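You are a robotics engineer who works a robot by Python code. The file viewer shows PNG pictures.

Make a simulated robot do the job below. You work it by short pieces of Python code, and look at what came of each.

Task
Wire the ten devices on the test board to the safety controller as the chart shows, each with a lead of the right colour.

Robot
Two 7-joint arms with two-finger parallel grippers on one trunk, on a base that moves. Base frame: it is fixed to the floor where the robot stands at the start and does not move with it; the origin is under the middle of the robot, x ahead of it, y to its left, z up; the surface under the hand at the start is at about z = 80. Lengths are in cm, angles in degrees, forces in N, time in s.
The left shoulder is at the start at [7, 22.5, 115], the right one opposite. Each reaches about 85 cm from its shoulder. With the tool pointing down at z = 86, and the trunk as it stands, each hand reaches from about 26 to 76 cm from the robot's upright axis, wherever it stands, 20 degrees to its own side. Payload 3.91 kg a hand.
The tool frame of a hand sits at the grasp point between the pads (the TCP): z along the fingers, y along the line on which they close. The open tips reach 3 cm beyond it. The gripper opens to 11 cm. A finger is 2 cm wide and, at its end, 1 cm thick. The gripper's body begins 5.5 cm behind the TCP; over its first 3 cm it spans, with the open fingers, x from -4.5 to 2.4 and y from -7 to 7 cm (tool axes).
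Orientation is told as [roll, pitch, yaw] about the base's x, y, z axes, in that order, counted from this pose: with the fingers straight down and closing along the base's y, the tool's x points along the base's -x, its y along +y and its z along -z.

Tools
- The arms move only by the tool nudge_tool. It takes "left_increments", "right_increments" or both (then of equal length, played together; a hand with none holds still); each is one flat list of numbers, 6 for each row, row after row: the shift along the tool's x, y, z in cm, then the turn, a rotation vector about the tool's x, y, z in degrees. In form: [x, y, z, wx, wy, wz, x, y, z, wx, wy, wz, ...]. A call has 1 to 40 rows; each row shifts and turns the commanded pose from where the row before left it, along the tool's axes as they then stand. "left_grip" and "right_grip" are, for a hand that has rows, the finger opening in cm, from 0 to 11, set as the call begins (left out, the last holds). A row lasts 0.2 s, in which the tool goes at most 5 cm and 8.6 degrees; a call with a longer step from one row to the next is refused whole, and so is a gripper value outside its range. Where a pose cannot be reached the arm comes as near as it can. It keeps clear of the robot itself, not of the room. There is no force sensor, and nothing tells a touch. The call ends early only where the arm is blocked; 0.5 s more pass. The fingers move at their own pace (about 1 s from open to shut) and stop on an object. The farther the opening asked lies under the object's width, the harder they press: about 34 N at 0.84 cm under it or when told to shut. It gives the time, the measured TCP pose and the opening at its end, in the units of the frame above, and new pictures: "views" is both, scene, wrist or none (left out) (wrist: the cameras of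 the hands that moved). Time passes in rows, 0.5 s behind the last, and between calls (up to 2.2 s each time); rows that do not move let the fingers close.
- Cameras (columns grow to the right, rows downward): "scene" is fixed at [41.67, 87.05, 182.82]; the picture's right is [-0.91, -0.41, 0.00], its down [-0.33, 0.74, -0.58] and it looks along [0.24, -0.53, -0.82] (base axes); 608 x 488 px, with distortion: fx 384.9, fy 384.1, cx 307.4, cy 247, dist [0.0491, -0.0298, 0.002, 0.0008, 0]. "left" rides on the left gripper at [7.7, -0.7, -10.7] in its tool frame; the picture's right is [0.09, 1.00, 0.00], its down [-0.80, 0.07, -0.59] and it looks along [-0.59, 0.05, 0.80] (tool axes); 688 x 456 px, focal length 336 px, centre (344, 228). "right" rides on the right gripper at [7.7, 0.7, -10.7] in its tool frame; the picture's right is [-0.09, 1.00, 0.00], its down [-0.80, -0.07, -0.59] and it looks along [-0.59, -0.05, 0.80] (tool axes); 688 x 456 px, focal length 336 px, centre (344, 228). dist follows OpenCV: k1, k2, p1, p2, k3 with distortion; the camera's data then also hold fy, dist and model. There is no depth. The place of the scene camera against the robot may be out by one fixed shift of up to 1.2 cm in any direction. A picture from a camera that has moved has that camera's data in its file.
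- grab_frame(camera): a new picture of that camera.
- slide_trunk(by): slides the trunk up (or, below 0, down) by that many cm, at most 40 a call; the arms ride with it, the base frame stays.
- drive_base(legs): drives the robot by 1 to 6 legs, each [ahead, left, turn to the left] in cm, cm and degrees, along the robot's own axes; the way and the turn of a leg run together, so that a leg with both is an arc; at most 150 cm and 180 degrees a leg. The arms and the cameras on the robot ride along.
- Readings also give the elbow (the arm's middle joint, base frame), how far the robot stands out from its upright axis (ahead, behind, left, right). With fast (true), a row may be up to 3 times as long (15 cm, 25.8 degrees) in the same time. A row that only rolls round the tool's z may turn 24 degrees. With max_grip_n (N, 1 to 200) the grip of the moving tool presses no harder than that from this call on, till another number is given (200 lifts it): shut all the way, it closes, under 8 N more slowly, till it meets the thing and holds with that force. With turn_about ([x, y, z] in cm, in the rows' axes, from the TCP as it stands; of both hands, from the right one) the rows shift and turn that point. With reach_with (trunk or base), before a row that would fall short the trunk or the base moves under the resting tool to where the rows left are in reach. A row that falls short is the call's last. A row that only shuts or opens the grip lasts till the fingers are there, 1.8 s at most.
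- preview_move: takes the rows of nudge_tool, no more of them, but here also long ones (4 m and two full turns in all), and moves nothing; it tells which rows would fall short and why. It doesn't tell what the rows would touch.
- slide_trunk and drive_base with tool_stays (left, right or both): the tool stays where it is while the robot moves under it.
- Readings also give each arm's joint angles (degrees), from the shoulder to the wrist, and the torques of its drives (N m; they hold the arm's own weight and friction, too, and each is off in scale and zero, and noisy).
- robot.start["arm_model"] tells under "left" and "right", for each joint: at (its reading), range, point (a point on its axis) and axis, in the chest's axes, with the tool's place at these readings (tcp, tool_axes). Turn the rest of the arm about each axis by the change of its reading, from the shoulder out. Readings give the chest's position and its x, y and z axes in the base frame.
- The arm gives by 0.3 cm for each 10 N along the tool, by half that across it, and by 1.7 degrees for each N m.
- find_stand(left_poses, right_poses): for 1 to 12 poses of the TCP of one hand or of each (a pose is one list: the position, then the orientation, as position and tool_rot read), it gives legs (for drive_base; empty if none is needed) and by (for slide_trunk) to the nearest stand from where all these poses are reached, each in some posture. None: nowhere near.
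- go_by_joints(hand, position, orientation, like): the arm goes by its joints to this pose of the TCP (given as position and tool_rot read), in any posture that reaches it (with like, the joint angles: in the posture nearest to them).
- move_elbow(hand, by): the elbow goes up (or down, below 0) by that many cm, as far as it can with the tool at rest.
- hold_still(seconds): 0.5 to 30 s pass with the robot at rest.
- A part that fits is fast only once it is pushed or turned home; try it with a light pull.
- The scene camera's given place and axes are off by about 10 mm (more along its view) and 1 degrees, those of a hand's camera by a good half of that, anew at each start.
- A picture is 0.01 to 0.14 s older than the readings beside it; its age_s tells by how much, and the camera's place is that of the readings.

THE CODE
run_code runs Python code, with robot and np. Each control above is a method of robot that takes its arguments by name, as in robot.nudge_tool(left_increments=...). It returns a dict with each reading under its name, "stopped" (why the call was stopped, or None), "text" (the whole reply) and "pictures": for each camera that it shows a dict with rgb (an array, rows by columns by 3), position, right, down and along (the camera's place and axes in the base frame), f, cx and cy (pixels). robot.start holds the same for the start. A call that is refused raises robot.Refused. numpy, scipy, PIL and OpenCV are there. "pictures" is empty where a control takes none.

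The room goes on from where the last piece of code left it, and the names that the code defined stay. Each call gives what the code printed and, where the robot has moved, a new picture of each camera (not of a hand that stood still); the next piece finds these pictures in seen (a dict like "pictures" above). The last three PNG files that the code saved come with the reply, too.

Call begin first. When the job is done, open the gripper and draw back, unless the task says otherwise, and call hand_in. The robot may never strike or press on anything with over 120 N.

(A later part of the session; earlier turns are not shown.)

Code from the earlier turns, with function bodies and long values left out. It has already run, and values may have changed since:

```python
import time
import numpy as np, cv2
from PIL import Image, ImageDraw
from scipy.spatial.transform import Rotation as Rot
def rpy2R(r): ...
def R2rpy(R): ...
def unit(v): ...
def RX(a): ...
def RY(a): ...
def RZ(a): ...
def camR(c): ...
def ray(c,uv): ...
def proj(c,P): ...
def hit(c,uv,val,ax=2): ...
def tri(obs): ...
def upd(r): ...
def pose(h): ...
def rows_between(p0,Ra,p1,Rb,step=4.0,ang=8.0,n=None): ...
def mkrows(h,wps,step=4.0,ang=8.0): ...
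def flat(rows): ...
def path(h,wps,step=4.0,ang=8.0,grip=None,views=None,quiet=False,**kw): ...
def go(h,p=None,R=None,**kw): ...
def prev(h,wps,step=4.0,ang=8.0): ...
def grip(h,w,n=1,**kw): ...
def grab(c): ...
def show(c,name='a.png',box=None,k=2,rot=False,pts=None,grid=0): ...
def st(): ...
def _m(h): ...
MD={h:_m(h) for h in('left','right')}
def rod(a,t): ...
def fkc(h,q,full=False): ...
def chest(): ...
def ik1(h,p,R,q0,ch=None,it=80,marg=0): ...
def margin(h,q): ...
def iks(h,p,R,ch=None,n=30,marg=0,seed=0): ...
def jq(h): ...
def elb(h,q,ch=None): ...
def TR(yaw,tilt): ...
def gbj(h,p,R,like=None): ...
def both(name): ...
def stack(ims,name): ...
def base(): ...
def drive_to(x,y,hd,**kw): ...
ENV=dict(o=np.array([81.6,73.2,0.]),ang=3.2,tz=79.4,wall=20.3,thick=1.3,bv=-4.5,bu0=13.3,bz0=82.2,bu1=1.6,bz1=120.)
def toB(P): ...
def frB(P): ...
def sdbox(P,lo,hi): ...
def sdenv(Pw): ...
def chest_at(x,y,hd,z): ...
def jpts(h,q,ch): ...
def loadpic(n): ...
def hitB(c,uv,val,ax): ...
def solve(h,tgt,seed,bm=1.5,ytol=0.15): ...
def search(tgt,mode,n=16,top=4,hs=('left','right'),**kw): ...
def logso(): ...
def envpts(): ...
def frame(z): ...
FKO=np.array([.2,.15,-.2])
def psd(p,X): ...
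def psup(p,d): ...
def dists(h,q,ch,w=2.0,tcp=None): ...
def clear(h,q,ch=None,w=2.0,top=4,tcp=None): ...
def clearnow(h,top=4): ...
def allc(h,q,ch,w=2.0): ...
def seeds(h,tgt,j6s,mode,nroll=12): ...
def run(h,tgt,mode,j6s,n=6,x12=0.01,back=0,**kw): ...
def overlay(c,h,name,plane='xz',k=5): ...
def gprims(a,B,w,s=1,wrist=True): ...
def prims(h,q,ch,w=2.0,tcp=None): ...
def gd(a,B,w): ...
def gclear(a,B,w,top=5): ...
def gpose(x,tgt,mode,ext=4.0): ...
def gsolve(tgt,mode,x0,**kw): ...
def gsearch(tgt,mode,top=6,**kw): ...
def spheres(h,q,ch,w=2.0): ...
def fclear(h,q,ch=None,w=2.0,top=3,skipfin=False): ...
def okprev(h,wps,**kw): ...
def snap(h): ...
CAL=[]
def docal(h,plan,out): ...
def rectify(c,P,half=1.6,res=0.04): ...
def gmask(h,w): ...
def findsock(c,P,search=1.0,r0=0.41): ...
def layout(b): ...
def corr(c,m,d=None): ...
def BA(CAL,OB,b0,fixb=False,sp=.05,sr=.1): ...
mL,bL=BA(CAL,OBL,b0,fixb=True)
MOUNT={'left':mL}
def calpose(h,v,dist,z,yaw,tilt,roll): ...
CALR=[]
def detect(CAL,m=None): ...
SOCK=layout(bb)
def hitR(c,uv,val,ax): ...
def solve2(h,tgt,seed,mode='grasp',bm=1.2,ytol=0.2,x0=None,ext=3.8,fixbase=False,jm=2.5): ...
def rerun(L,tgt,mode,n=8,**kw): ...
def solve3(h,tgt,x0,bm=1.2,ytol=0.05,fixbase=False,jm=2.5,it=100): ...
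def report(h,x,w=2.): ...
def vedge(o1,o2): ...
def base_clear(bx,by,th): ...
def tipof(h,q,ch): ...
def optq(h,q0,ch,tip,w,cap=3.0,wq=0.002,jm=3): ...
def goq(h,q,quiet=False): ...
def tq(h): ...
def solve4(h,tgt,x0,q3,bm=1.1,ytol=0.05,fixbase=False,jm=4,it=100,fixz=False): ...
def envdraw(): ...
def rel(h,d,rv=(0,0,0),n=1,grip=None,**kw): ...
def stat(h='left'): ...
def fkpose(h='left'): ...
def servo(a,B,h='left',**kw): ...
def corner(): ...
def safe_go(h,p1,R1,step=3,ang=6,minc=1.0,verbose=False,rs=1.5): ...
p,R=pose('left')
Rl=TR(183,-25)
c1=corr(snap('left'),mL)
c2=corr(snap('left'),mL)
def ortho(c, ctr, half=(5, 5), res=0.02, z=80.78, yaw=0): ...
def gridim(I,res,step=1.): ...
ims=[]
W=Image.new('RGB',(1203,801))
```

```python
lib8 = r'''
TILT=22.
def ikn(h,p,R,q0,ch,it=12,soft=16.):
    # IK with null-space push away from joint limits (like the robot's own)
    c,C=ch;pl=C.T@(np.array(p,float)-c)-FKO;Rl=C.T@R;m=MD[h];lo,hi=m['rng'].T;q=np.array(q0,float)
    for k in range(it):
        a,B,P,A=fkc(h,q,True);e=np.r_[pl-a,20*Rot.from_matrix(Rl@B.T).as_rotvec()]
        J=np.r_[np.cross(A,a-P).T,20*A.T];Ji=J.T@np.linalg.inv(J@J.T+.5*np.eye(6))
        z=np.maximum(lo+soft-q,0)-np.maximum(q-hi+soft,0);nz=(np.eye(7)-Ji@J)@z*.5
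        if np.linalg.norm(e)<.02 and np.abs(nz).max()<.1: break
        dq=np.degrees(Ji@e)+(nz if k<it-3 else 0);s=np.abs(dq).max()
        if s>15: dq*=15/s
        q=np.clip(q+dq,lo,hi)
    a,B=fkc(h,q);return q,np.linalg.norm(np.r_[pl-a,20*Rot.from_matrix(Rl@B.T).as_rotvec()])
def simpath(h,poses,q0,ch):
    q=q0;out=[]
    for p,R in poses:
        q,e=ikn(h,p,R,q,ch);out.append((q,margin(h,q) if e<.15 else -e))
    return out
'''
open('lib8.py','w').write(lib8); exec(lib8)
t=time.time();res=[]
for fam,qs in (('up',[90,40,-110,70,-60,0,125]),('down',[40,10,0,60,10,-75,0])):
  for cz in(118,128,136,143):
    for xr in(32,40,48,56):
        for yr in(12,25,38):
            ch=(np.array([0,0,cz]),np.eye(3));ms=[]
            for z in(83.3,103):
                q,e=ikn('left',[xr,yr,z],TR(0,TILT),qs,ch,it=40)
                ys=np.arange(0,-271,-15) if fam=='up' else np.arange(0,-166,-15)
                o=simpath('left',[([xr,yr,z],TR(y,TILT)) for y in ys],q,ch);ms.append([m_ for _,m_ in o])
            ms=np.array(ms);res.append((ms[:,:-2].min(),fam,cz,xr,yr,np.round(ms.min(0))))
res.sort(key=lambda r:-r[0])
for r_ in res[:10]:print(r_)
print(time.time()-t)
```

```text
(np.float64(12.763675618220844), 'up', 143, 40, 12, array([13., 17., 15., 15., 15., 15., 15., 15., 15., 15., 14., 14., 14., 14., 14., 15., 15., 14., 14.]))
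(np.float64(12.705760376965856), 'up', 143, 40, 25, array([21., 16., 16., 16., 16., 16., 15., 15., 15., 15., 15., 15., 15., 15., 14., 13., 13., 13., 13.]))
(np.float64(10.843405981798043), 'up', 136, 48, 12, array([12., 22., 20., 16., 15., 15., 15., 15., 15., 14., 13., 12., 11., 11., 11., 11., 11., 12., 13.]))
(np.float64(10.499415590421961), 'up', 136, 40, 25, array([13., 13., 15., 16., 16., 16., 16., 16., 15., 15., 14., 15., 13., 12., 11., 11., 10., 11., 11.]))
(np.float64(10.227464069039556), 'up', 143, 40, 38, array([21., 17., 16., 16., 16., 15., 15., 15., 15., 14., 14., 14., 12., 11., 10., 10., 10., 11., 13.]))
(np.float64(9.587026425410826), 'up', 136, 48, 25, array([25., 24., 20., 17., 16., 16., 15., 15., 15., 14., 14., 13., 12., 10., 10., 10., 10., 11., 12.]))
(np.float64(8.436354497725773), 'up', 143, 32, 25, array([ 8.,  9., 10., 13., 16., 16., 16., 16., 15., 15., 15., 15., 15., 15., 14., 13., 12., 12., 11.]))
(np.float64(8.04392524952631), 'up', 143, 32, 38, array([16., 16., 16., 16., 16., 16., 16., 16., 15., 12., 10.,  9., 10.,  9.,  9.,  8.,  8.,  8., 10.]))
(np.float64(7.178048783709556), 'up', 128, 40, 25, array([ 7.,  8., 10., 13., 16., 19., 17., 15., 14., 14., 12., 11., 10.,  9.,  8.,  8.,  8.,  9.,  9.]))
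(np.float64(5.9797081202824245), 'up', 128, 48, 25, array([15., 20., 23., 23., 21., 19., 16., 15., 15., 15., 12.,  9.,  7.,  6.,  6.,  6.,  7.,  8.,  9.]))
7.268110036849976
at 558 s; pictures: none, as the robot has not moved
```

```python
lib9 = r'''
from scipy.optimize import minimize
PZ=80.75
PARTS=[(0,1.1,.375,.375,1),(1.1,2.3,.75,.75,2),(2.3,4.05,.7,.7,3),(4.05,4.85,.7,.37,3),(4.85,5.4,.37,.3,3)]
_th=np.linspace(0,2*np.pi,20,endpoint=False)
def plug_polys(c,N,d):
    e1=unit(np.cross(d,[0.01,0.02,1]));e2=np.cross(d,e1);ring=np.outer(np.cos(_th),e1)+np.outer(np.sin(_th),e2);out=[]
    for s0,s1,r0,r1,l in PARTS:
        uv=proj(c,np.r_[N-d*s0+ring*r0,N-d*s1+ring*r1]);out.append(((c['position']-N)@(-d)*0+abs((c['position']-N)@(-d)-(s0+s1)/2),l,cv2.convexHull(uv.astype(np.float32))[:,0]))
    return sorted(out,key=lambda t:-t[0])
def plug_lab(c,N,d,box,ss=3):
    L=np.zeros(((box[3]-box[1])*ss,(box[2]-box[0])*ss),np.uint8)
    for _,l,H in plug_polys(c,N,d): cv2.fillConvexPoly(L,np.round(((H-box[:2]+.5)*ss-.5)*16).astype(np.int32),l,8,4)
    return L
def llmaps(I,col,wood):
    I=I.astype(float)+4;wood=wood+4;v=I.max(2)/wood.max();ch=I/I.sum(2,keepdims=True);cw=wood/wood.sum()
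    sat=(ch[...,0]-ch[...,2]);sw=cw[0]-cw[2];sg=lambda x:1/(1+np.exp(-x))
    rel_=sat/sw
    pw=sg((rel_-.55)/.1)*sg((1.75-rel_)/.12)*sg((v-.3)/.04)
    dark=sg((.33-v)/.05);neut=sg((.55-rel_)/.1);yel=sg((rel_-1.7)/.12)
    body={'K':neut*sg((.75-v)/.08)+dark*.5,'G':neut*sg((v-.4)/.08),'Y':yel}[col]
    nut=np.maximum(neut*sg((v-.42)/.08),.35*(1-dark))
    f=lambda p:np.log(np.clip(p,0,1)+.06)
    bg=f(np.maximum(pw,.1))
    return np.stack([bg*0,f(dark)-bg,f(nut)-bg*.8,f(body)-bg],-1)
def findplug(c,N0,yaw0,col,rad=1.0,dyaw=12,z=None):
    z=PZ if z is None else z
    N0=np.array([N0[0],N0[1],z]);d0=RZ(yaw0)[:,0];ctr=N0-d0*2.7;m=rad+3.8
    uv=proj(c,[ctr+[a,b,0] for a in(-m,m) for b in(-m,m)]);box=np.r_[np.floor(uv.min(0)),np.ceil(uv.max(0))].astype(int)
    box=np.clip(box,0,[687,300,688,301]);I=c['rgb'][box[1]:box[3],box[0]:box[2]]
    M=gmask(c['hand'],c['w'])[box[1]:box[3],box[0]:box[2]]
    px=I[M==0].astype(float);sat=(px[:,0]-px[:,2])/(px.sum(1)+1);k=(sat>.08)&(sat<.32);wood=np.median(px[k],0)
    ss=3 if (box[2]-box[0])<170 else 2
    LL=llmaps(cv2.resize(I,None,fx=ss,fy=ss,interpolation=cv2.INTER_CUBIC),col,wood)*(1-cv2.resize(M,None,fx=ss,fy=ss,interpolation=cv2.INTER_NEAREST))[...,None]
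    LLf=LL.reshape(-1,4);idx=np.arange(len(LLf))
    def sc(x):
        d=RZ(yaw0+x[2]*10)[:,0];L=plug_lab(c,ctr+[x[0],x[1],0]+d*2.7,d,box,ss).ravel();k=L>0
        return -LLf[idx[k],L[k]].sum()
    g=np.arange(-rad,rad+.01,.4);best=min(([a,b,y/10] for a in g for b in g for y in np.arange(-dyaw,dyaw+1,12)),key=sc)
    for s in(.2,.06):
        r=minimize(sc,best,method='Nelder-Mead',options=dict(initial_simplex=np.r_[[best],best+np.diag([s,s,s*2])],xatol=.004,fatol=1,maxfev=200));best=r.x
    yaw=yaw0+best[2]*10;d=RZ(yaw)[:,0];N=ctr+[best[0],best[1],0]+d*2.7
    return N,yaw,-r.fun/max((plug_lab(c,N,d,box,ss)>0).sum(),1)
def drawplug(c,N,d,k=5,pad=14,extra=None):
    P=plug_polys(c,N,d);al=np.concatenate([p[2] for p in P]);ctr=(al.min(0)+al.max(0))/2;hw=(al.max(0)-al.min(0)).max()/2+pad
    box=np.round(np.r_[ctr-hw,ctr+hw]).astype(int);k=420/(box[2]-box[0]);I=show(c,None,box=box,k=k);D=ImageDraw.Draw(I)
    for _,l,H in P:
        Q=(H-box[:2]+.5)*k;D.line([tuple(q) for q in np.r_[Q,Q[:1]]],fill=(0,255,255) if l==1 else (255,0,255))
    if extra is not None:
        for u in (np.atleast_2d(proj(c,extra))-box[:2]+.5)*k: D.ellipse([u[0]-1.5,u[1]-1.5,u[0]+1.5,u[1]+1.5],fill=(0,255,0))
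    return I
def row(ims,name):
    I=Image.new('RGB',(sum(i.width for i in ims),max(i.height for i in ims)));x=0
    for i in ims: I.paste(i,(x,0));x+=i.width
    I.save(name)
def look(h='left'): return corr(snap(h),MOUNT[h])
'''
open('lib9.py','w').write(lib9); exec(lib9)
t=time.time();ims=[]
for c_,N0,y0,col in[(c2,(66.5,27.5),-50,'K'),(c1,(45.4,18.1),175,'G'),(c1,hit(c1,(126,168),80.75),150,'Y')]:
    N,y,s_=findplug(c_,N0,y0,col);print(N,y,s_);ims.append(drawplug(c_,N,RZ(y)[:,0]))
row(ims,'a.png');print(time.time()-t)
```

```text
[66.77 27.61 80.75] -46.495034160671075 1.3750685725567515
[45.07 18.57 80.75] 179.63755212457133 1.5975615905805565
[41.   46.76 80.75] 147.1234187901909 0.29054317401623064
0.9948182106018066
at 558 s; pictures: a.png
```

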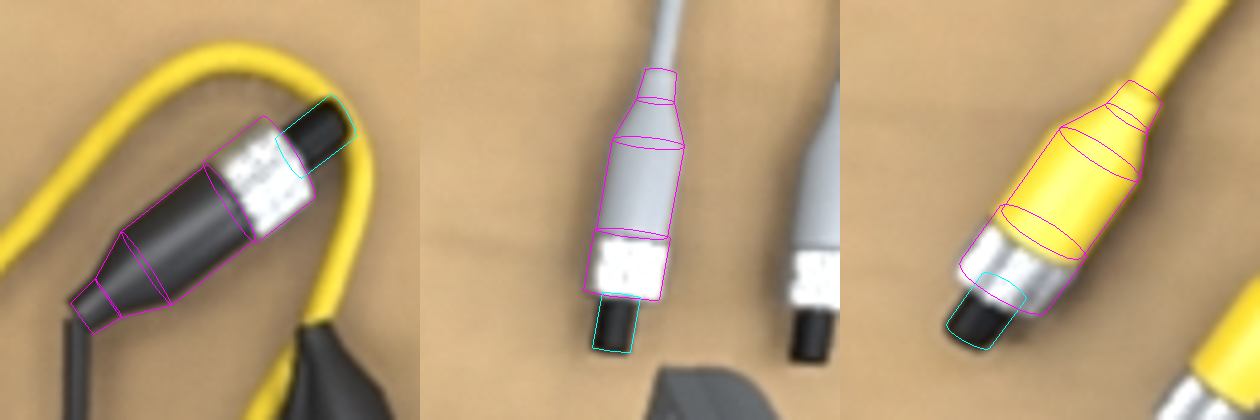

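```python
lib10 = r'''
def llmaps(I,col,wood):
    I=I.astype(float)+4;wood=wood+4;v=I.max(2)/wood.max();ch=I/I.sum(2,keepdims=True);cw=wood/wood.sum()
    sat=(ch[...,0]-ch[...,2]);sw=cw[0]-cw[2];sg=lambda x:1/(1+np.exp(np.clip(-x,-30,30)))
    rel_=sat/sw;hue=(I[...,1]-I[...,2])/np.maximum(I[...,0]-I[...,2],12);hw=(wood[1]-wood[2])/(wood[0]-wood[2])
    yel=np.maximum(sg((rel_-1.9)/.12),sg((hue-hw-.15)/.03)*sg((rel_-.6)/.1))*sg((v-.35)/.05)
    pw=sg((rel_-.55)/.1)*(1-yel)*sg((v-.3)/.04)
    dark=sg((.33-v)/.05);neut=sg((.55-rel_)/.1)
    body={'K':neut*sg((.75-v)/.08)+dark*.5,'G':neut*sg((v-.4)/.08),'Y':yel}[col]
    nut=np.maximum(neut*sg((v-.42)/.08),.3*(1-dark)*(1-.7*yel))
    f=lambda p:np.log(np.clip(p,0,1)+.06)
    bg=f(np.maximum(pw,.1))
    return np.stack([bg*0,f(dark)-bg,f(nut)-bg*.8,f(body)-bg],-1)
CT={}
def toolcam(h):
    if h not in CT:
        cs=[corr(c,MOUNT[h]) for c in (CAL if h=='left' else CALR)]
        p=np.mean([c['B'].T@(c['position']-c['tcp']) for c in cs],0);R=Rot.from_matrix([c['B'].T@camR(c) for c in cs]).mean().as_matrix()
        CT[h]=dict(position=p,right=R[:,0],down=R[:,1],along=R[:,2],f=cs[0]['f'],cx=cs[0]['cx'],cy=cs[0]['cy'])
    return CT[h]
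_GM={}
def gmask(h,w):
    k=(h,round(w,1))
    if k in _GM: return _GM[k]
    M=np.zeros((456,688),np.uint8);c=toolcam(h)
    if h=='left': cv2.fillPoly(M,[np.array([(0,456),(0,330),(45,262),(75,243),(565,273),(612,345),(688,430),(688,456)])],1)
    else: cv2.fillPoly(M,[np.array([(0,456),(30,385),(58,330),(80,298),(600,264),(632,300),(646,350),(688,400),(688,456)])],1)
    for s in(-1,1):
        for xs,t,zs in((1.05,1.08,(0,3.)),(1.15,1.55,(-5.6,.2))):
            P=[[a*xs,s*(w/2+b),z] for a in(-1,1) for b in(-.0,t) for z in zs]
            cv2.fillConvexPoly(M,np.round(cv2.convexHull(proj(c,P).astype(np.float32))[:,0]).astype(np.int32),1)
    _GM[k]=cv2.dilate(M,np.ones((3,3),np.uint8));return _GM[k]
GS=3.0
def grasp_pose(N,yaw,dz=0.,gs=None):
    R=TR(yaw,TILT);d=RZ(yaw)[:,0];T=np.array([N[0],N[1],80+np.sin(np.radians(TILT))+dz])-d*(GS if gs is None else gs)
    return T-3*R[:,2],R
def nose_in_tool():
    a,R=grasp_pose([0,0,PZ],0);return R.T@(np.array([0,0,PZ])-a),R.T@np.array([1.,0,0])
def ins_pose(name,gap,nt=None,dt=None):
    if nt is None: nt,dt=nose_in_tool()
    R=TR(ENV['ang'],TILT);u=RZ(ENV['ang'])[:,0]
    ax=np.cross(R@dt,u);R=Rot.from_rotvec(ax/max(np.linalg.norm(ax),1e-9)*np.arcsin(np.linalg.norm(ax))).as_matrix()@R
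    return SOCK[name]-u*gap-R@nt,R
def unwrap(yaw): return (yaw-45)%360-315
def interp(keys,step=6,ang=20):
    out=[(np.array(keys[0][0],float),TR(keys[0][1],TILT))]
    for (p0,y0),(p1,y1) in zip(keys,keys[1:]):
        p0=np.array(p0,float);p1=np.array(p1,float);n=max(1,int(np.ceil(max(np.linalg.norm(p1-p0)/step,abs(y1-y0)/ang))))
        out+=[(p0+(p1-p0)*i/n,TR(y0+(y1-y0)*i/n,TILT)) for i in range(1,n+1)]
    return out
def base_ok(bx,by,th,m=2.5):
    b=toB([bx,by,0]);L=[sdbox(b,[-44.8,5.4,-1],[20,27,1])[0],sdbox(b,[-44.8,-120,-1],[20,-96.5,1])[0]]
    return min(L)-26.5>m and b[0,0]<-55
QSEED=np.array([90,40,-110,70,-60,0,125.])
def evalstand(keys,bx,by,th,z):
    ch=chest_at(bx,by,th,z);P=interp(keys,10,25)
    q,e=ikn('left',*P[0],QSEED+[0,0,0,0,0,0,keys[0][1]-th] if keys[0][1]>-200 else QSEED+[0,0,0,0,0,0,-250],ch,it=30);ms=[];qs=[]
    for p,R in P:
        q,e=ikn('left',p,R,q,ch);m=margin('left',q) if e<.15 else -e;ms.append(m);qs.append(q)
        if m<0: break
    return min(ms),qs
def plan_stand(keys,n=70,z=None,seed=0):
    g=np.random.default_rng(seed);pts=np.array([k[0] for k in keys]);b=base();z0=chest()[0][2];best=[]
    if base_ok(*b): best.append((evalstand(keys,*b,z0)[0]+3,b[0],b[1],b[2],z0))
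    if best and best[0][0]>13: return best[0]
    ctr=(pts.min(0)+pts.max(0))/2;k=0
    while len(best)<n and k<2000:
        k+=1
        if len(best)>n*.55: x=np.array(max(best)[1:])+g.normal(0,1,4)*[3,4,0,2]
        else: x=np.array([ctr[0]-g.uniform(34,52),ctr[1]-g.uniform(8,38),3,g.uniform(128,142)])
        x[3]=np.clip(x[3],124,142) if z is None else z
        if base_ok(*x[:3]): best.append((min(evalstand(keys,*x)[0],14),*x))
    return max(best)
def follow(keys,step=3.,ang=7.,**kw):
    wp=interp(keys,step*1.5,ang*1.5)[1:]
    ok,t=okprev('left',wp,step=step,ang=ang) if len(mkrows('left',wp,step,ang)[0])<=40 else okprev('left',interp(keys,15,40)[1:],step=40,ang=60)
    if not ok: print('PREVIEW:',t[:330]);return False
    r=path('left',wp,step=step,ang=ang,quiet=True,**kw);return (not r['stopped']) and np.linalg.norm(pose('left')[0]-wp[-1][0])<.7
def curyaw():
    R=pose('left')[1];y=np.degrees(np.arctan2(R[1,1],R[0,1]))-90;est=jq('left')[6]-115+base()[2]
    return y+360*np.round((est-y)/360)
def here(): return (pose('left')[0],curyaw())
'''
open('lib10.py','w').write(lib10); exec(lib10)
ims=[]
for c_,N0,y0,col in[(c2,(66.5,27.5),-50,'K'),(c1,(45.4,18.1),175,'G'),(c1,hit(c1,(126,168),80.75),150,'Y')]:
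    N,y,s_=findplug(c_,N0,y0,col);print(N,y,s_)
print(here(),jq('left'),nose_in_tool())
N=np.array([66.77,27.61,PZ]);yw=-46.5
a,_=grasp_pose(N,yw);ai,_=ins_pose('P10',-1.1)
keys=[(ai,3),(ai-[8,0,0],3),(ai+[-12,5,12],3),(a+[0,0,12],yw),(a,yw)]
t=time.time();print(plan_stand(keys),time.time()-t)
```

```text
[66.76 27.58 80.75] -46.9247232272787 1.3861946448851716
[45.07 18.58 80.75] 179.47228960006154 1.596121748327703
[40.88 46.84 80.75] 147.75670563295412 1.5915772541255717
(array([56.16, 28.07, 96.07]), np.float64(-177.0)) [  63.3   66.6 -100.9   97.6  -37.5  -33.9  -44.7] (array([-2.92,  0.  ,  3.78]), array([-0.93,  0.  ,  0.37]))
(14, np.float64(22.859210395267226), np.float64(-2.51831517666241), np.float64(3.0), np.float64(141.76729591999887)) 0.7873580455780029
at 558 s; pictures: none, as the robot has not moved
```

```python
lib11 = r'''
def travel(s,yaw=None):
    b=base()
    if np.hypot(s[1]-b[0],s[2]-b[1])<.5 and abs(s[3]-b[2])<1 and abs(s[4]-chest()[0][2])<1: return True
    c,C=chest();p,y=here();t=c+C@[42,22,0];t[2]=min(106,c[2]-30)
    y1=y if yaw is None else yaw+b[2]-s[3]
    if not follow([(p,y),([p[0]-1,p[1],max(p[2],t[2]-8)],y),(t,y1)],step=4,ang=8): return False
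    dz=s[4]-chest()[0][2]
    if dz>1: upd(robot.slide_trunk(by=float(dz)))
    if abs(s[2]-b[1])>8 and max(toB([b[0],b[1],0])[0,0],toB([s[1],s[2],0])[0,0])>-72 and not all(base_ok(*(b+(np.array(s[1:4])-b)*t_),m=1.5) for t_ in np.linspace(0,1,12)):
        back=frB([-76,toB([b[0],b[1],0])[0,1],0]);drive_to(back[0],back[1],b[2]);back=frB([-76,toB([s[1],s[2],0])[0,1],0]);drive_to(back[0],back[1],s[3])
    drive_to(*s[1:4])
    if dz<-1: upd(robot.slide_trunk(by=float(dz),tool_stays='left'))
    return True
def correct(a,R,**kw):
    p,B=pose('left');return rel('left',a-p,np.degrees(Rot.from_matrix(R@B.T).as_rotvec()),**kw)
def hover(N,yaw,col,h=4.5,w=5.5,rad=1.2,dyaw=12):
    yaw=unwrap(yaw);a,R=grasp_pose(N,yaw,h);p,y=here();zt=max(a[2]+5,min(p[2],97))
    if not follow([(p,y),([a[0],a[1],zt],yaw),(a,yaw)],step=3.5,ang=8,grip=w): return None
    c=look();N,yaw,s=findplug(c,N,yaw,col,rad,dyaw);print('plug',N,round(yaw,1),'score',round(s,2));return N,yaw,c
def orthoplug(c,N,yaw,w=2.2,gs=None):
    gs=GS if gs is None else gs;d=RZ(yaw)[:,0];I,X,M=ortho(c,N-d*2.7,(4.2,4.2),.02,z=80.4,yaw=yaw);J=Image.fromarray(I);D=ImageDraw.Draw(J);c0=I.shape[0]//2
    for s in(-1,1): D.rectangle([min(c0+s*w/2/.02,c0+s*(w/2+1)/.02),c0+(gs-2.7-.1)/.02,max(c0+s*w/2/.02,c0+s*(w/2+1)/.02),c0+(gs-2.7+1.1)/.02],outline=(0,255,255))
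    return J
'''
open('lib11.py','w').write(lib11); exec(lib11)
S1=(14,22.9,-2.5,3.,141.)
print(travel(S1,-46))
N,yw,c=hover(N,yw,'K')
row([drawplug(c,N,RZ(yw)[:,0]),orthoplug(c,N,yw,2.0)],'a.png');print(jq('left'),fclear('left',jq('left')))
```

```text
base [22.87 -2.15  2.8 ]
True
plug [66.33 27.93 80.75] -47.4 score 1.18
[ 48.   65.1 -93.5  89.4 -28.3  -3.8  55.6] [(4.5, 'fin', 'table'), (9.1, 'body', 'dev'), (9.9, 'body', 'ctrl')]
at 571 s; pictures: scene, right, left, a.png
```

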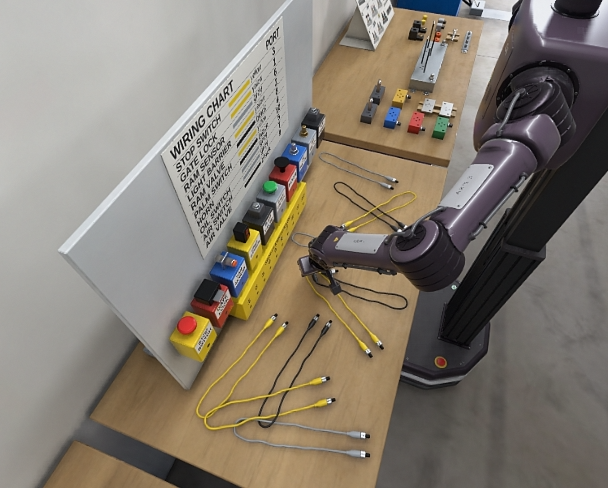

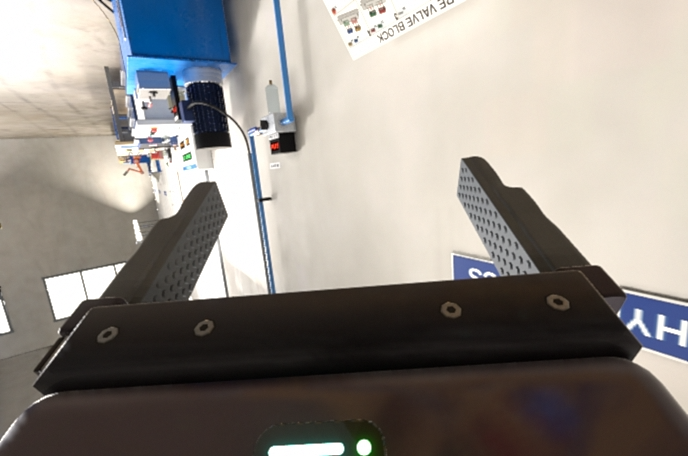

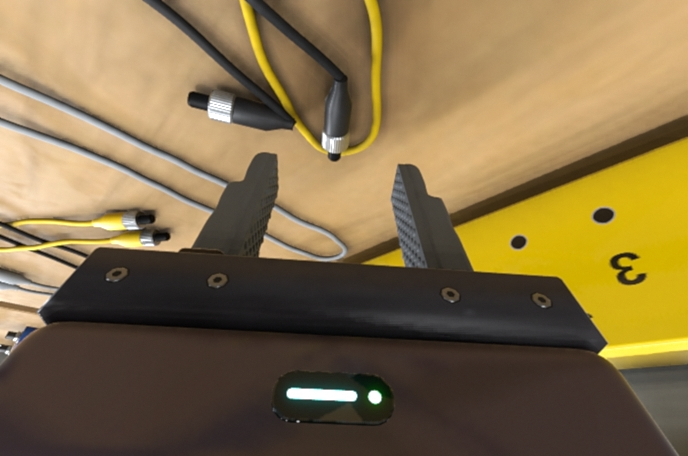

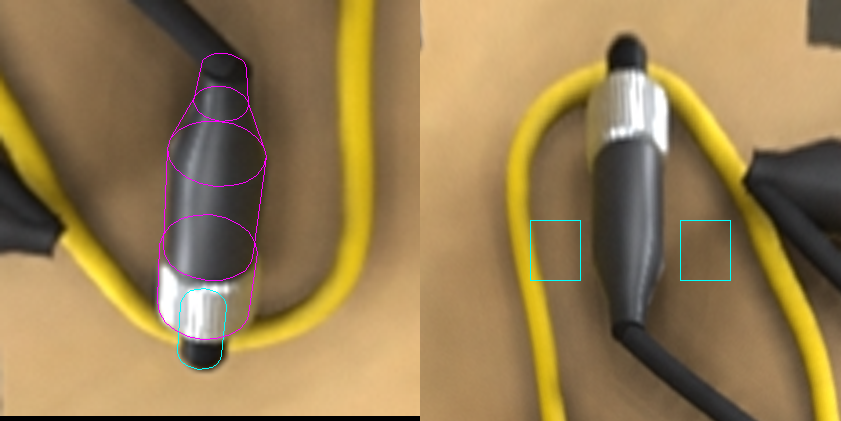

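```python
import inspect,glob,os
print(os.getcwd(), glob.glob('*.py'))
st()
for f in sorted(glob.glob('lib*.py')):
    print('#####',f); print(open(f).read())
```

```text
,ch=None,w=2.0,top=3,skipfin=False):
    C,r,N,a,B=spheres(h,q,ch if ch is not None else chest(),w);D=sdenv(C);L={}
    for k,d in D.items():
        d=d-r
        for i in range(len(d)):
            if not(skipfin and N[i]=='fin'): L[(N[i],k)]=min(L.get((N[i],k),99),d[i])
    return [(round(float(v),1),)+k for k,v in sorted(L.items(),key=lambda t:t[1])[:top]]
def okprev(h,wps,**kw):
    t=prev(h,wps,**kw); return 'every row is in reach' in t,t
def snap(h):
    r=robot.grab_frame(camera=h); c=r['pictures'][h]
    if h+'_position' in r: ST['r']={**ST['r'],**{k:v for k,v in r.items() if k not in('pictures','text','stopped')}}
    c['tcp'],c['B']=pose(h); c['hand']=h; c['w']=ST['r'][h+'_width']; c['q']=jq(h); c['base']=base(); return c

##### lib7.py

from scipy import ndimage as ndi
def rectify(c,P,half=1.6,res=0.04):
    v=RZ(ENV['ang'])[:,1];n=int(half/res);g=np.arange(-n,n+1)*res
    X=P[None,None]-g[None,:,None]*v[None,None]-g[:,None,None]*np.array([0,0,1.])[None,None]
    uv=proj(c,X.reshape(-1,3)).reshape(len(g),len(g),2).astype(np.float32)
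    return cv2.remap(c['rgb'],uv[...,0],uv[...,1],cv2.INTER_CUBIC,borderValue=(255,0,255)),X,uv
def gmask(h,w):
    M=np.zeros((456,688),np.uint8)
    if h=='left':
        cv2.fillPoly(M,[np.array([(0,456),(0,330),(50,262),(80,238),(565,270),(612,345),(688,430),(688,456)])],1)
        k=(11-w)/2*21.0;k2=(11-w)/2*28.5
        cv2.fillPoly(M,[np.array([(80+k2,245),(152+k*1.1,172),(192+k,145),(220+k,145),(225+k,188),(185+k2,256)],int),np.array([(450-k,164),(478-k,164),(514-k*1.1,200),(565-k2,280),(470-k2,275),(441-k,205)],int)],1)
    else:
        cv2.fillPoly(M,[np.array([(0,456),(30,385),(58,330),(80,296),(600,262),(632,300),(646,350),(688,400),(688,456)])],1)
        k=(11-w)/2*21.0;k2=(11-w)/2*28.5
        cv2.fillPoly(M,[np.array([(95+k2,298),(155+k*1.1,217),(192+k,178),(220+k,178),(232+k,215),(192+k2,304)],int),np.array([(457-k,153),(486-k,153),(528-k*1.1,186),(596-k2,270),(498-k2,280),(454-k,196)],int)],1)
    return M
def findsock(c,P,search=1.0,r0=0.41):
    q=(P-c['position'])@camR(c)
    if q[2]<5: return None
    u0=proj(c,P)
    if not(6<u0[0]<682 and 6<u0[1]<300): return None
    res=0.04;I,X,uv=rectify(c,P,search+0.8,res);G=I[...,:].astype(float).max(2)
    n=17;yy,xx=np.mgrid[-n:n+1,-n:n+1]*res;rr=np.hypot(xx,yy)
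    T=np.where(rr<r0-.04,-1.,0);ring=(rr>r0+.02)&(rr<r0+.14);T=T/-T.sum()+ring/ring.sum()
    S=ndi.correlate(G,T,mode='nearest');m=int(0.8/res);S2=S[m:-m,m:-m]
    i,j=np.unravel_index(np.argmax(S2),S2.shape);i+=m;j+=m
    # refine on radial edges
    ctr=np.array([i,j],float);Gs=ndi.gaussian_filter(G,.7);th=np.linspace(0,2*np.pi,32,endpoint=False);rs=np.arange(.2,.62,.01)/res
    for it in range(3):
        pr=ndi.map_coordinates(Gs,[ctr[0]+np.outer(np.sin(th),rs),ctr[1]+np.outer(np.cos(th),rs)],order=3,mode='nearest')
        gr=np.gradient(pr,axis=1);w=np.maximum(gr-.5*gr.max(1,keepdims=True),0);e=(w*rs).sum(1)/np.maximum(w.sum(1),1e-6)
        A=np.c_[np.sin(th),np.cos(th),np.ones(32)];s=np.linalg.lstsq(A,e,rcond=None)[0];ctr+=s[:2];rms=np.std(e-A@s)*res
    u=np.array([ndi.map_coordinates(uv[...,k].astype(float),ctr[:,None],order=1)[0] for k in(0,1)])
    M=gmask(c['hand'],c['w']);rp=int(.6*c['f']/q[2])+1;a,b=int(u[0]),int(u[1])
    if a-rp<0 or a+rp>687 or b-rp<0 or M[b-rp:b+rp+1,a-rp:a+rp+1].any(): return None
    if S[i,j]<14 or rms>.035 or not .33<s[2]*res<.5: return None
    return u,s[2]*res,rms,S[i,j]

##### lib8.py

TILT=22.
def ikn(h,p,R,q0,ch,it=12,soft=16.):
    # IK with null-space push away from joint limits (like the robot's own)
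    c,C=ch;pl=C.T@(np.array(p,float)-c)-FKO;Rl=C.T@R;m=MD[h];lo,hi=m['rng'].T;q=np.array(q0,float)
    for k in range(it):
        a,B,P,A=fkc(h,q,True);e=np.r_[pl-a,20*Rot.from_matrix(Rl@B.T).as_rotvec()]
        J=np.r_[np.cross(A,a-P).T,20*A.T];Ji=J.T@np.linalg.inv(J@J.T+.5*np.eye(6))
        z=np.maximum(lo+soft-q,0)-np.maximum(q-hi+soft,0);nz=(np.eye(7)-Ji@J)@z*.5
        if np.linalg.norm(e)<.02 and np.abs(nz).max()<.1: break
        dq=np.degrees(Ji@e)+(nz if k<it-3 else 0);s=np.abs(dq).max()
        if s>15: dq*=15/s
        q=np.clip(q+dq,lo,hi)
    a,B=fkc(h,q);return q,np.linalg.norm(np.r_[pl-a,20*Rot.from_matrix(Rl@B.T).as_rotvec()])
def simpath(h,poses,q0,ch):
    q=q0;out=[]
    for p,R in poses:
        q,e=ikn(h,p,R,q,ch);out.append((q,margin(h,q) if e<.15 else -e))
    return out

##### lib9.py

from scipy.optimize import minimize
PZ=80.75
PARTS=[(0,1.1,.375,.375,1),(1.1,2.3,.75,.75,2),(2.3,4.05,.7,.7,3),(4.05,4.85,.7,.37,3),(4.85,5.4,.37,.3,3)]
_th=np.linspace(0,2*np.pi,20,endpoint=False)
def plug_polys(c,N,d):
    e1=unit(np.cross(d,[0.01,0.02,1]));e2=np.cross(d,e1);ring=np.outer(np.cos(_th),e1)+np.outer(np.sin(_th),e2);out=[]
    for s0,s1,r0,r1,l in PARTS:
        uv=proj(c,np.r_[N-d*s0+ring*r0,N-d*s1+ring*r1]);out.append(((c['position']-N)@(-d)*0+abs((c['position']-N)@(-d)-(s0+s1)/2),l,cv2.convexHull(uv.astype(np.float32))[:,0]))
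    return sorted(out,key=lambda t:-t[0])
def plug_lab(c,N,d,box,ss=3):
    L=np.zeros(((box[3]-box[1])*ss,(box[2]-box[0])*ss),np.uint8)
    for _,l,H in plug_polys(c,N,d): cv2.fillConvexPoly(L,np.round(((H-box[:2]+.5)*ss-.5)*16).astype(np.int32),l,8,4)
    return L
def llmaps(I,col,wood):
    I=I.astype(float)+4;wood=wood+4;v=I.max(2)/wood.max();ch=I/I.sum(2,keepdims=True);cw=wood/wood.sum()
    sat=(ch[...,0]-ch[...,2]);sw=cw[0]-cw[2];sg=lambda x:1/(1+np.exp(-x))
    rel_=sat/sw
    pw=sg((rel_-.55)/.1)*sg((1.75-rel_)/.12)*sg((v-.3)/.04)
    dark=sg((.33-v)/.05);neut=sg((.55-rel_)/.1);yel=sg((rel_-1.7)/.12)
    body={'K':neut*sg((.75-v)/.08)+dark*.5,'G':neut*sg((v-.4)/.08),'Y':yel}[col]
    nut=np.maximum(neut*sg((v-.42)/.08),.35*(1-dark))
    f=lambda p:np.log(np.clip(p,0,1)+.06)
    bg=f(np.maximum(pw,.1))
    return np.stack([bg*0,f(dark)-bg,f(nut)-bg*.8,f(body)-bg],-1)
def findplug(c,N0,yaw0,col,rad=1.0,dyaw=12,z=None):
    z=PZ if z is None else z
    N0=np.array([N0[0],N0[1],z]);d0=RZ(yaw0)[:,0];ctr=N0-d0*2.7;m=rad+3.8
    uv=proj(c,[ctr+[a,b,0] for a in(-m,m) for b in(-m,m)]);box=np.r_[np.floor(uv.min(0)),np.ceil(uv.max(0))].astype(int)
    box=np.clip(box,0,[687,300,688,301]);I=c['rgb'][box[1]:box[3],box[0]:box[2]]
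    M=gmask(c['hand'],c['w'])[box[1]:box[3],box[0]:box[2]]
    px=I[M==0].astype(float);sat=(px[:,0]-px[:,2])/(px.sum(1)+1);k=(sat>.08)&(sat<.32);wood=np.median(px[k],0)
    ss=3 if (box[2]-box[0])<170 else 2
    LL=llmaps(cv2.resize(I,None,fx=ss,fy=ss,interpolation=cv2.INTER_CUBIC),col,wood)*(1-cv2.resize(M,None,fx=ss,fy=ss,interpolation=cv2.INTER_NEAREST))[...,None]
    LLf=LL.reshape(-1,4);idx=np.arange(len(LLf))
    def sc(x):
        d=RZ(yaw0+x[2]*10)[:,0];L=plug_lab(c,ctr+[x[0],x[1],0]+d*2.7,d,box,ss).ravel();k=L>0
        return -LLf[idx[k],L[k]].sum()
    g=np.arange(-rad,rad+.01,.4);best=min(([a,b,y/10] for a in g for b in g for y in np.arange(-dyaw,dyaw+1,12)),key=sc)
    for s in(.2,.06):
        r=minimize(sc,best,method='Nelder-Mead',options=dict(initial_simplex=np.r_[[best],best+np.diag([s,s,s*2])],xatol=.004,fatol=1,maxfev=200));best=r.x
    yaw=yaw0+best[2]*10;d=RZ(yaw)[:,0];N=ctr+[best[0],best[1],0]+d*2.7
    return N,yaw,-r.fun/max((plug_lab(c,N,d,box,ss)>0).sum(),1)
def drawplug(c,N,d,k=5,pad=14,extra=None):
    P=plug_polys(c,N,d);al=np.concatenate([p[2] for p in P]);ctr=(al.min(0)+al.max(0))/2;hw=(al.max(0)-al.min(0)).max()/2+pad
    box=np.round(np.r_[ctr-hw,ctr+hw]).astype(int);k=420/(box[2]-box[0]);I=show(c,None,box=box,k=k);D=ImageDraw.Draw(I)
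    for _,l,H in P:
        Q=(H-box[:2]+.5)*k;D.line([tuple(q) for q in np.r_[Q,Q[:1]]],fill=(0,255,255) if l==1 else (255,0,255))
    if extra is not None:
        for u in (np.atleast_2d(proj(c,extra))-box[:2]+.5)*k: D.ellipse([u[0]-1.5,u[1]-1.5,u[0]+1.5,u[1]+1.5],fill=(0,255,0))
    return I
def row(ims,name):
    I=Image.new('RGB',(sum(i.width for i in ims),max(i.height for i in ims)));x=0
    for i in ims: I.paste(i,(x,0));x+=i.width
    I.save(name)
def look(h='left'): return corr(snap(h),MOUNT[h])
at 571 s; pictures: none, as the robot has not moved
```

```python
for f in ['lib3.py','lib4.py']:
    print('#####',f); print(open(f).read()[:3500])
st()
c=look();show(c,'a.png',k=2)
```

```text
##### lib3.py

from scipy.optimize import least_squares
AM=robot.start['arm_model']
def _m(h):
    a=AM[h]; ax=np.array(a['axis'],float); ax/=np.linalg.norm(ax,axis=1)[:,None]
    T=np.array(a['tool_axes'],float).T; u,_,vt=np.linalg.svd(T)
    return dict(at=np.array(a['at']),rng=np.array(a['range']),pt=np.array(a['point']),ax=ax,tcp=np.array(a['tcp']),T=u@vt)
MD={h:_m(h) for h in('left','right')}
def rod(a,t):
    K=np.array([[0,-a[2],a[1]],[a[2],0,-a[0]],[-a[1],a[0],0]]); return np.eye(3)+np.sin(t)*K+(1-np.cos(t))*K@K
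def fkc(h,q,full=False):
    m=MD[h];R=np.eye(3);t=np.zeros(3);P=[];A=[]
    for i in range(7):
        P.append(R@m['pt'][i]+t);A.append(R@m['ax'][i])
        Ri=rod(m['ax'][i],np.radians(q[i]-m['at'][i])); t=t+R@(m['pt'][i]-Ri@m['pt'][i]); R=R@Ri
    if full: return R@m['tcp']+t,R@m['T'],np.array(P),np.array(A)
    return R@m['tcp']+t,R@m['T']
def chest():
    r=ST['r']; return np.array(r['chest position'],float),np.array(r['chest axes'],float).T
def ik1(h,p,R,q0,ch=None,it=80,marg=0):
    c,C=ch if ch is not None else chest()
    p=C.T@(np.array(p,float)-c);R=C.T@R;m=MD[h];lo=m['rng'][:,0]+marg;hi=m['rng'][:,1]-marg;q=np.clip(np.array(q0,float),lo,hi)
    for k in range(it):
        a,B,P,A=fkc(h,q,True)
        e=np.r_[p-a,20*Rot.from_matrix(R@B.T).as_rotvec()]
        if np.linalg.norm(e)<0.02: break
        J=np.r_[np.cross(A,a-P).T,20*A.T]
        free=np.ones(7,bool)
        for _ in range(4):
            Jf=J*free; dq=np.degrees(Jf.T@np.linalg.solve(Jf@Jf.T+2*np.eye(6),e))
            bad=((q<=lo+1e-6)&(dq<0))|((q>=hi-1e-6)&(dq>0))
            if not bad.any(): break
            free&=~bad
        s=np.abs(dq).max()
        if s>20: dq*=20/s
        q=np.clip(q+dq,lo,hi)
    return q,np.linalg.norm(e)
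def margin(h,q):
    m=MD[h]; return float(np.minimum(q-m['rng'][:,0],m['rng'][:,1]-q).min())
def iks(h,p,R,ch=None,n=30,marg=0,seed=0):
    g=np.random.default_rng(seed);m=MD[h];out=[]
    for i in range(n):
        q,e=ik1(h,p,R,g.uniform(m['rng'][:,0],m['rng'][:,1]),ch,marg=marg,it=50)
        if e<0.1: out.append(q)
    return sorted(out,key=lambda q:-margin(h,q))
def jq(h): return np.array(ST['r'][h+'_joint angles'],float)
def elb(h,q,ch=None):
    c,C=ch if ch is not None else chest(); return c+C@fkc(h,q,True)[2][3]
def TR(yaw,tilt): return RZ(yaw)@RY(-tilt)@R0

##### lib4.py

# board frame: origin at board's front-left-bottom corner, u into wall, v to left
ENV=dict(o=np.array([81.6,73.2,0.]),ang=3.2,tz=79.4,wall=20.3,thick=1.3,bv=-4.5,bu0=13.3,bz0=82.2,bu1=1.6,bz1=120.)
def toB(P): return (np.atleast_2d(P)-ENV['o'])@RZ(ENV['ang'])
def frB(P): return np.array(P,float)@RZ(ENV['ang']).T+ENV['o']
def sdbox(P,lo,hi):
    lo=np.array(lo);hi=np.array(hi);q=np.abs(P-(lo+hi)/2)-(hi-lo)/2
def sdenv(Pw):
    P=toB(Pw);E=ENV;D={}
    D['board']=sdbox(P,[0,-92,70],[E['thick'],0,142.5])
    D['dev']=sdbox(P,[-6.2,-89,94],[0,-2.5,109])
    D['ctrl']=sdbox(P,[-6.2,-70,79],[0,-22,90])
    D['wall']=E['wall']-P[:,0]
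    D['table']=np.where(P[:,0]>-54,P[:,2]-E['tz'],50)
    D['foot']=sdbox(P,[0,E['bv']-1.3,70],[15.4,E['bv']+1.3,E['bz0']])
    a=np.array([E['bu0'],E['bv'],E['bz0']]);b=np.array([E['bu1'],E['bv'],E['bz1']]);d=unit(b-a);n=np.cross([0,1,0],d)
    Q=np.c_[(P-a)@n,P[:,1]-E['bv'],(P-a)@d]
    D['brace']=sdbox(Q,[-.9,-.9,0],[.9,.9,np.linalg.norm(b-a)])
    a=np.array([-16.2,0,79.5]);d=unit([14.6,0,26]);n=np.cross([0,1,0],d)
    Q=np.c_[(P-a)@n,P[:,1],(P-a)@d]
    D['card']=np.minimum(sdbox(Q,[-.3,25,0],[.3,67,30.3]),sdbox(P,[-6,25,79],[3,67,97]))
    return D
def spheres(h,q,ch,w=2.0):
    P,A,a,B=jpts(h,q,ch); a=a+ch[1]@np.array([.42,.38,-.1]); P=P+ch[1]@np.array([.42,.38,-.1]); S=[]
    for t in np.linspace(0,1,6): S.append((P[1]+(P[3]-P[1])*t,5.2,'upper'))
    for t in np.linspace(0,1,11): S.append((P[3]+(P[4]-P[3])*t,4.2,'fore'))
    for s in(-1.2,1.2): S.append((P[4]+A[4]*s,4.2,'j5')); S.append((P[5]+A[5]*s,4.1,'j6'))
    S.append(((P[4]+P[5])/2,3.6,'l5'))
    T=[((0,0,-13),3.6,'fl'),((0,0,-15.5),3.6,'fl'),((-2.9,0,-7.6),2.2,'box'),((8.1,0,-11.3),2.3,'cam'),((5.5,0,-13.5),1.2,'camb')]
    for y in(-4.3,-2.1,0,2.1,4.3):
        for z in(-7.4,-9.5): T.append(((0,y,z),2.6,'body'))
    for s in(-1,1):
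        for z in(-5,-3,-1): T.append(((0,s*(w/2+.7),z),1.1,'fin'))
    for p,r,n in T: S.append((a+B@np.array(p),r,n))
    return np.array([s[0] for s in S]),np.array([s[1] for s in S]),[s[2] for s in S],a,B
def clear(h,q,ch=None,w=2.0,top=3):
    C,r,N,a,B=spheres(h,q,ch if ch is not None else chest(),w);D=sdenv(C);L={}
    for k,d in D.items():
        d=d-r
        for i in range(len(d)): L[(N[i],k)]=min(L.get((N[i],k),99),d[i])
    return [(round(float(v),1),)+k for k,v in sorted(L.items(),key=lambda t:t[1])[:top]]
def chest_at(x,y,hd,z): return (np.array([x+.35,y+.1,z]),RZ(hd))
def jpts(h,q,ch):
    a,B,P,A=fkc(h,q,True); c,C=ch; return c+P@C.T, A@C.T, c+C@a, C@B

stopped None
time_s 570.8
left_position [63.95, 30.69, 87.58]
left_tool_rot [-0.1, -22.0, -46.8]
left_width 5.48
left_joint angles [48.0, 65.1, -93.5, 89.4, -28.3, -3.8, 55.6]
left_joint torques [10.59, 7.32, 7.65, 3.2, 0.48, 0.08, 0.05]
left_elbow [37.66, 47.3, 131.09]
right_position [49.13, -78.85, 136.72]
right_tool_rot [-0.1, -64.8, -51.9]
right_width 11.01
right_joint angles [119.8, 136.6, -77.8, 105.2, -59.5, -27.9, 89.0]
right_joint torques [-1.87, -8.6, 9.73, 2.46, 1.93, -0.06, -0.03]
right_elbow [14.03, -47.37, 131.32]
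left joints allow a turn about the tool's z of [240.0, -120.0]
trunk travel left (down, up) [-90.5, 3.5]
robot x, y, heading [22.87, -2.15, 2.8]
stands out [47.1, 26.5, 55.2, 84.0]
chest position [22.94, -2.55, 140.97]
at 571 s; pictures: a.png
```

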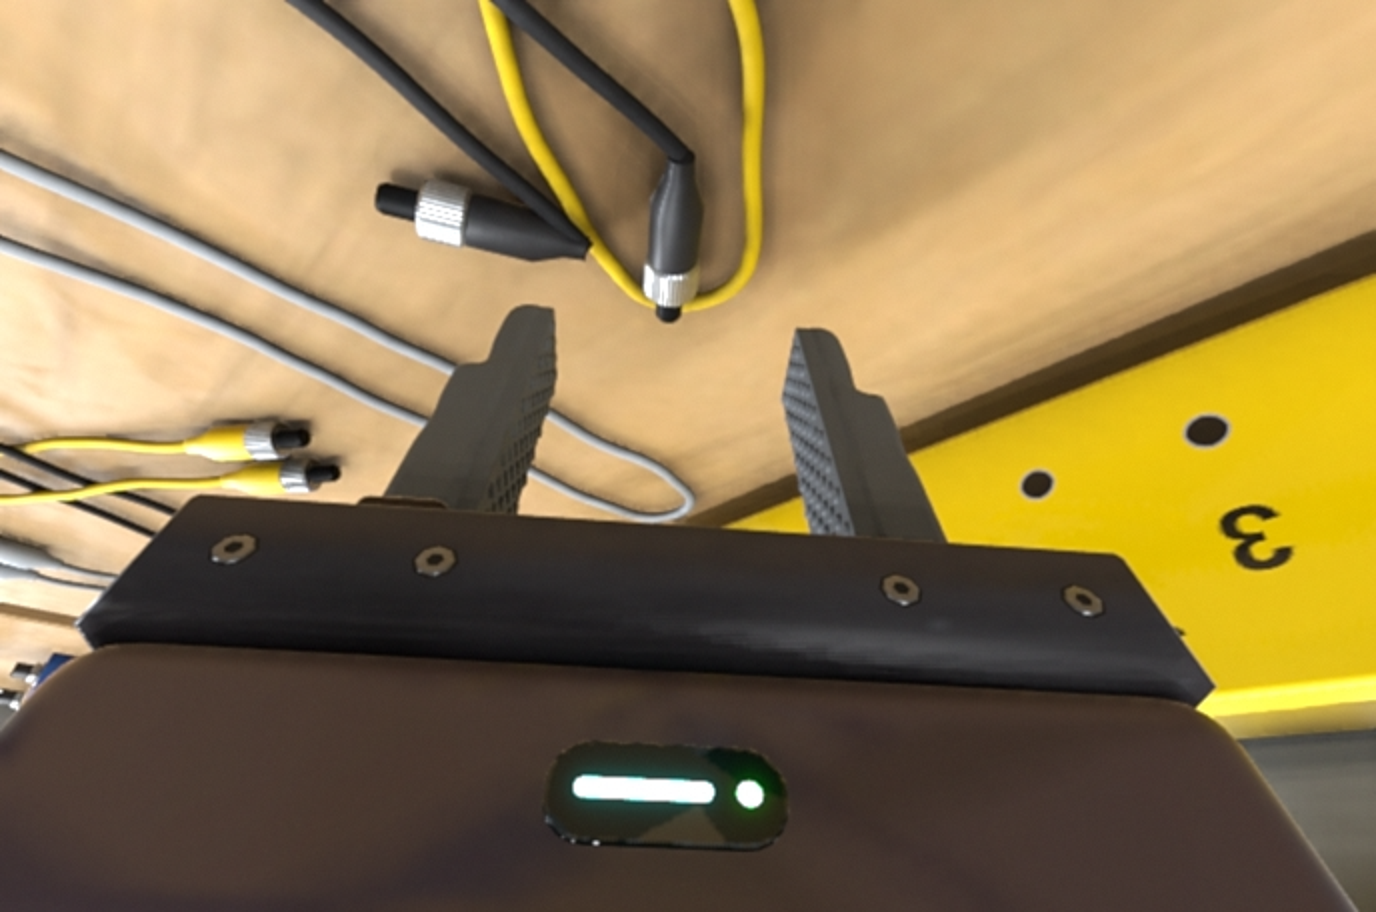

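```python
src='''
class PV:
    def __init__(s,c,ctr,col,m=4.2,wood=None,mask=True,ss=None):
        uv=proj(c,[ctr+[a,b,0] for a in(-m,m) for b in(-m,m)]);box=np.r_[np.floor(uv.min(0)),np.ceil(uv.max(0))].astype(int)
        box=np.clip(box,0,[687,300,688,301]);I=c['rgb'][box[1]:box[3],box[0]:box[2]]
        M=gmask(c['hand'],c['w'])[box[1]:box[3],box[0]:box[2]]
        if wood is None:
            px=I[M==0].astype(float);sat=(px[:,0]-px[:,2])/(px.sum(1)+1);k=(sat>.08)&(sat<.32);wood=np.median(px[k],0)
        ss=ss or (3 if (box[2]-box[0])<170 else 2)
        LL=llmaps(cv2.resize(I,None,fx=ss,fy=ss,interpolation=cv2.INTER_CUBIC),col,wood)*(1-cv2.resize(M,None,fx=ss,fy=ss,interpolation=cv2.INTER_NEAREST))[...,None]
        s.L=LL.reshape(-1,4);s.idx=np.arange(len(s.L));s.c=c;s.box=box;s.ss=ss
    def sc(s,N,d):
        L=plug_lab(s.c,N,d,s.box,s.ss).ravel();k=L>0;return s.L[s.idx[k],L[k]].sum()/s.ss**2
def dirv(yaw,pitch): return RZ(yaw)@RY(-pitch)[:,0]
def findplug3(cs,N0,yaw0,col,p0=0.):
    ctr=np.array(N0)-dirv(yaw0,p0)*2.7;V=[PV(c,ctr,col) for c in cs]
    def un(x): d=dirv(yaw0+x[3]*20,p0+x[4]*20);return ctr+x[:3]+d*2.7,d
    f=lambda x:-sum(v.sc(*un(x)) for v in V);best=np.zeros(5)
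    for s in(.3,.12,.05):
        r=minimize(f,best,method='Nelder-Mead',options=dict(initial_simplex=np.r_[[best],best+np.eye(5)*s],xatol=.004,fatol=.2,maxfev=350));best=r.x
    N,d=un(best);return N,yaw0+best[3]*20,p0+best[4]*20,-r.fun
'''
open('lib12.py','w').write(src);exec(src)
c0=c;p,y=here();ctr=N-RZ(yw)[:,0]*2.7
cs=[c0]
for yy in(0,-100):
    a,R=grasp_pose(ctr+RZ(yy)[:,0]*4.0,yy,5.0)
    ok=follow([here(),(a,yy)],grip=9);print(ok,fclear('left',jq('left')))
    if not ok: break
    cs.append(look())
N3,y3,p3,s=findplug3(cs,N,yw,'K');print(N3,y3,p3,s)
row([drawplug(c_,N3,dirv(y3,p3)) for c_ in cs],'a.png')
```

```text
True [(5.1, 'fin', 'table'), (10.9, 'fin', 'ctrl'), (11.0, 'box', 'dev')]
True [(5.0, 'body', 'dev'), (5.1, 'fin', 'table'), (5.6, 'j6', 'dev')]
[66.55 27.64 80.63] -46.9865851028741 -0.5033210765070026 7220.689419635299
at 578 s; pictures: scene, left, a.png
```

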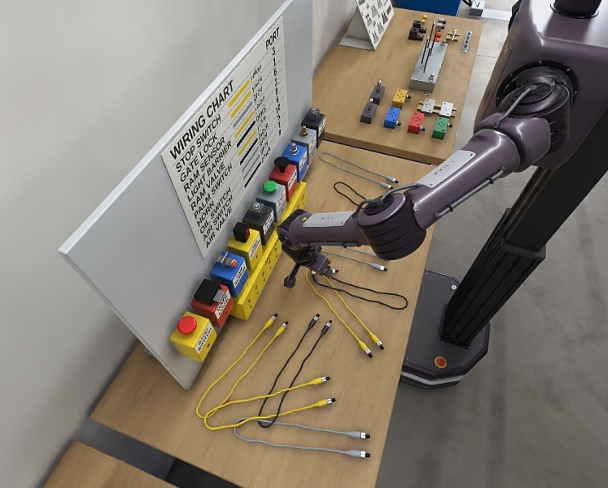

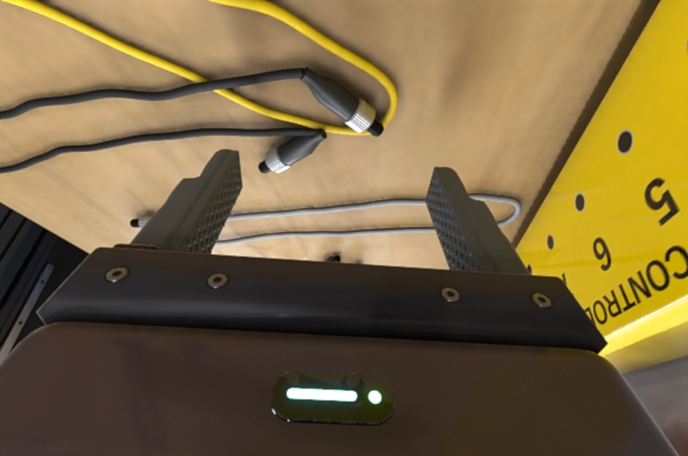

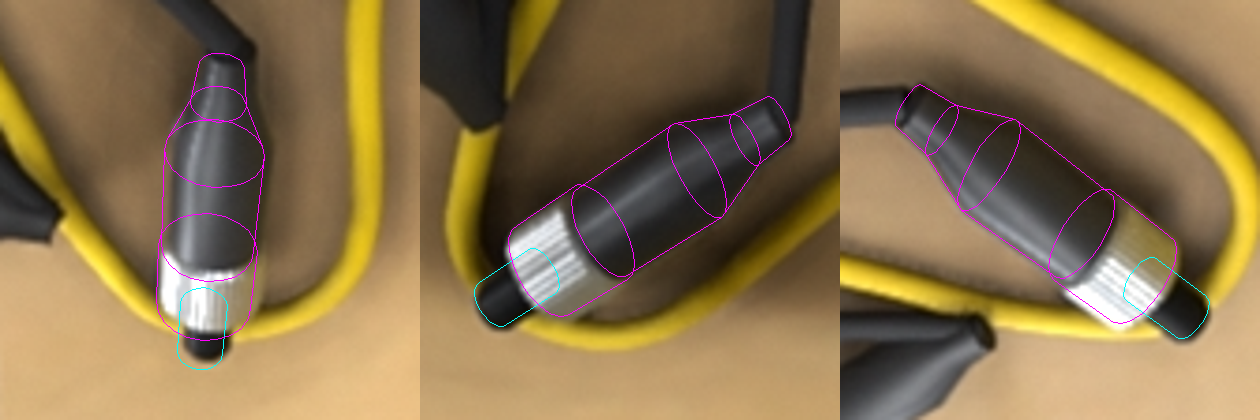

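```python
N=np.array([N3[0],N3[1],PZ]);yw=y3
a,R=grasp_pose(N,yw,4.5);a2,R=grasp_pose(N,yw,1.8)
print(follow([here(),(a,yw),(a2,yw)],grip=2.3))
c=look();N2,y2,s=findplug(c,N,yw,'K',.4,0);print(N2,y2,s,pose('left')[0]-a2,tq('left'))
row([drawplug(c,N2,RZ(y2)[:,0]),orthoplug(c,N2,y2,2.1)],'a.png')
```

```text
True
[66.45 27.67 80.75] -47.140822248908655 0.9529004443267908 [-0.16  0.02 -0.1 ] [10.16  7.48  6.93  2.73  0.49  0.08 -0.06]
at 581 s; pictures: scene, left, a.png
```

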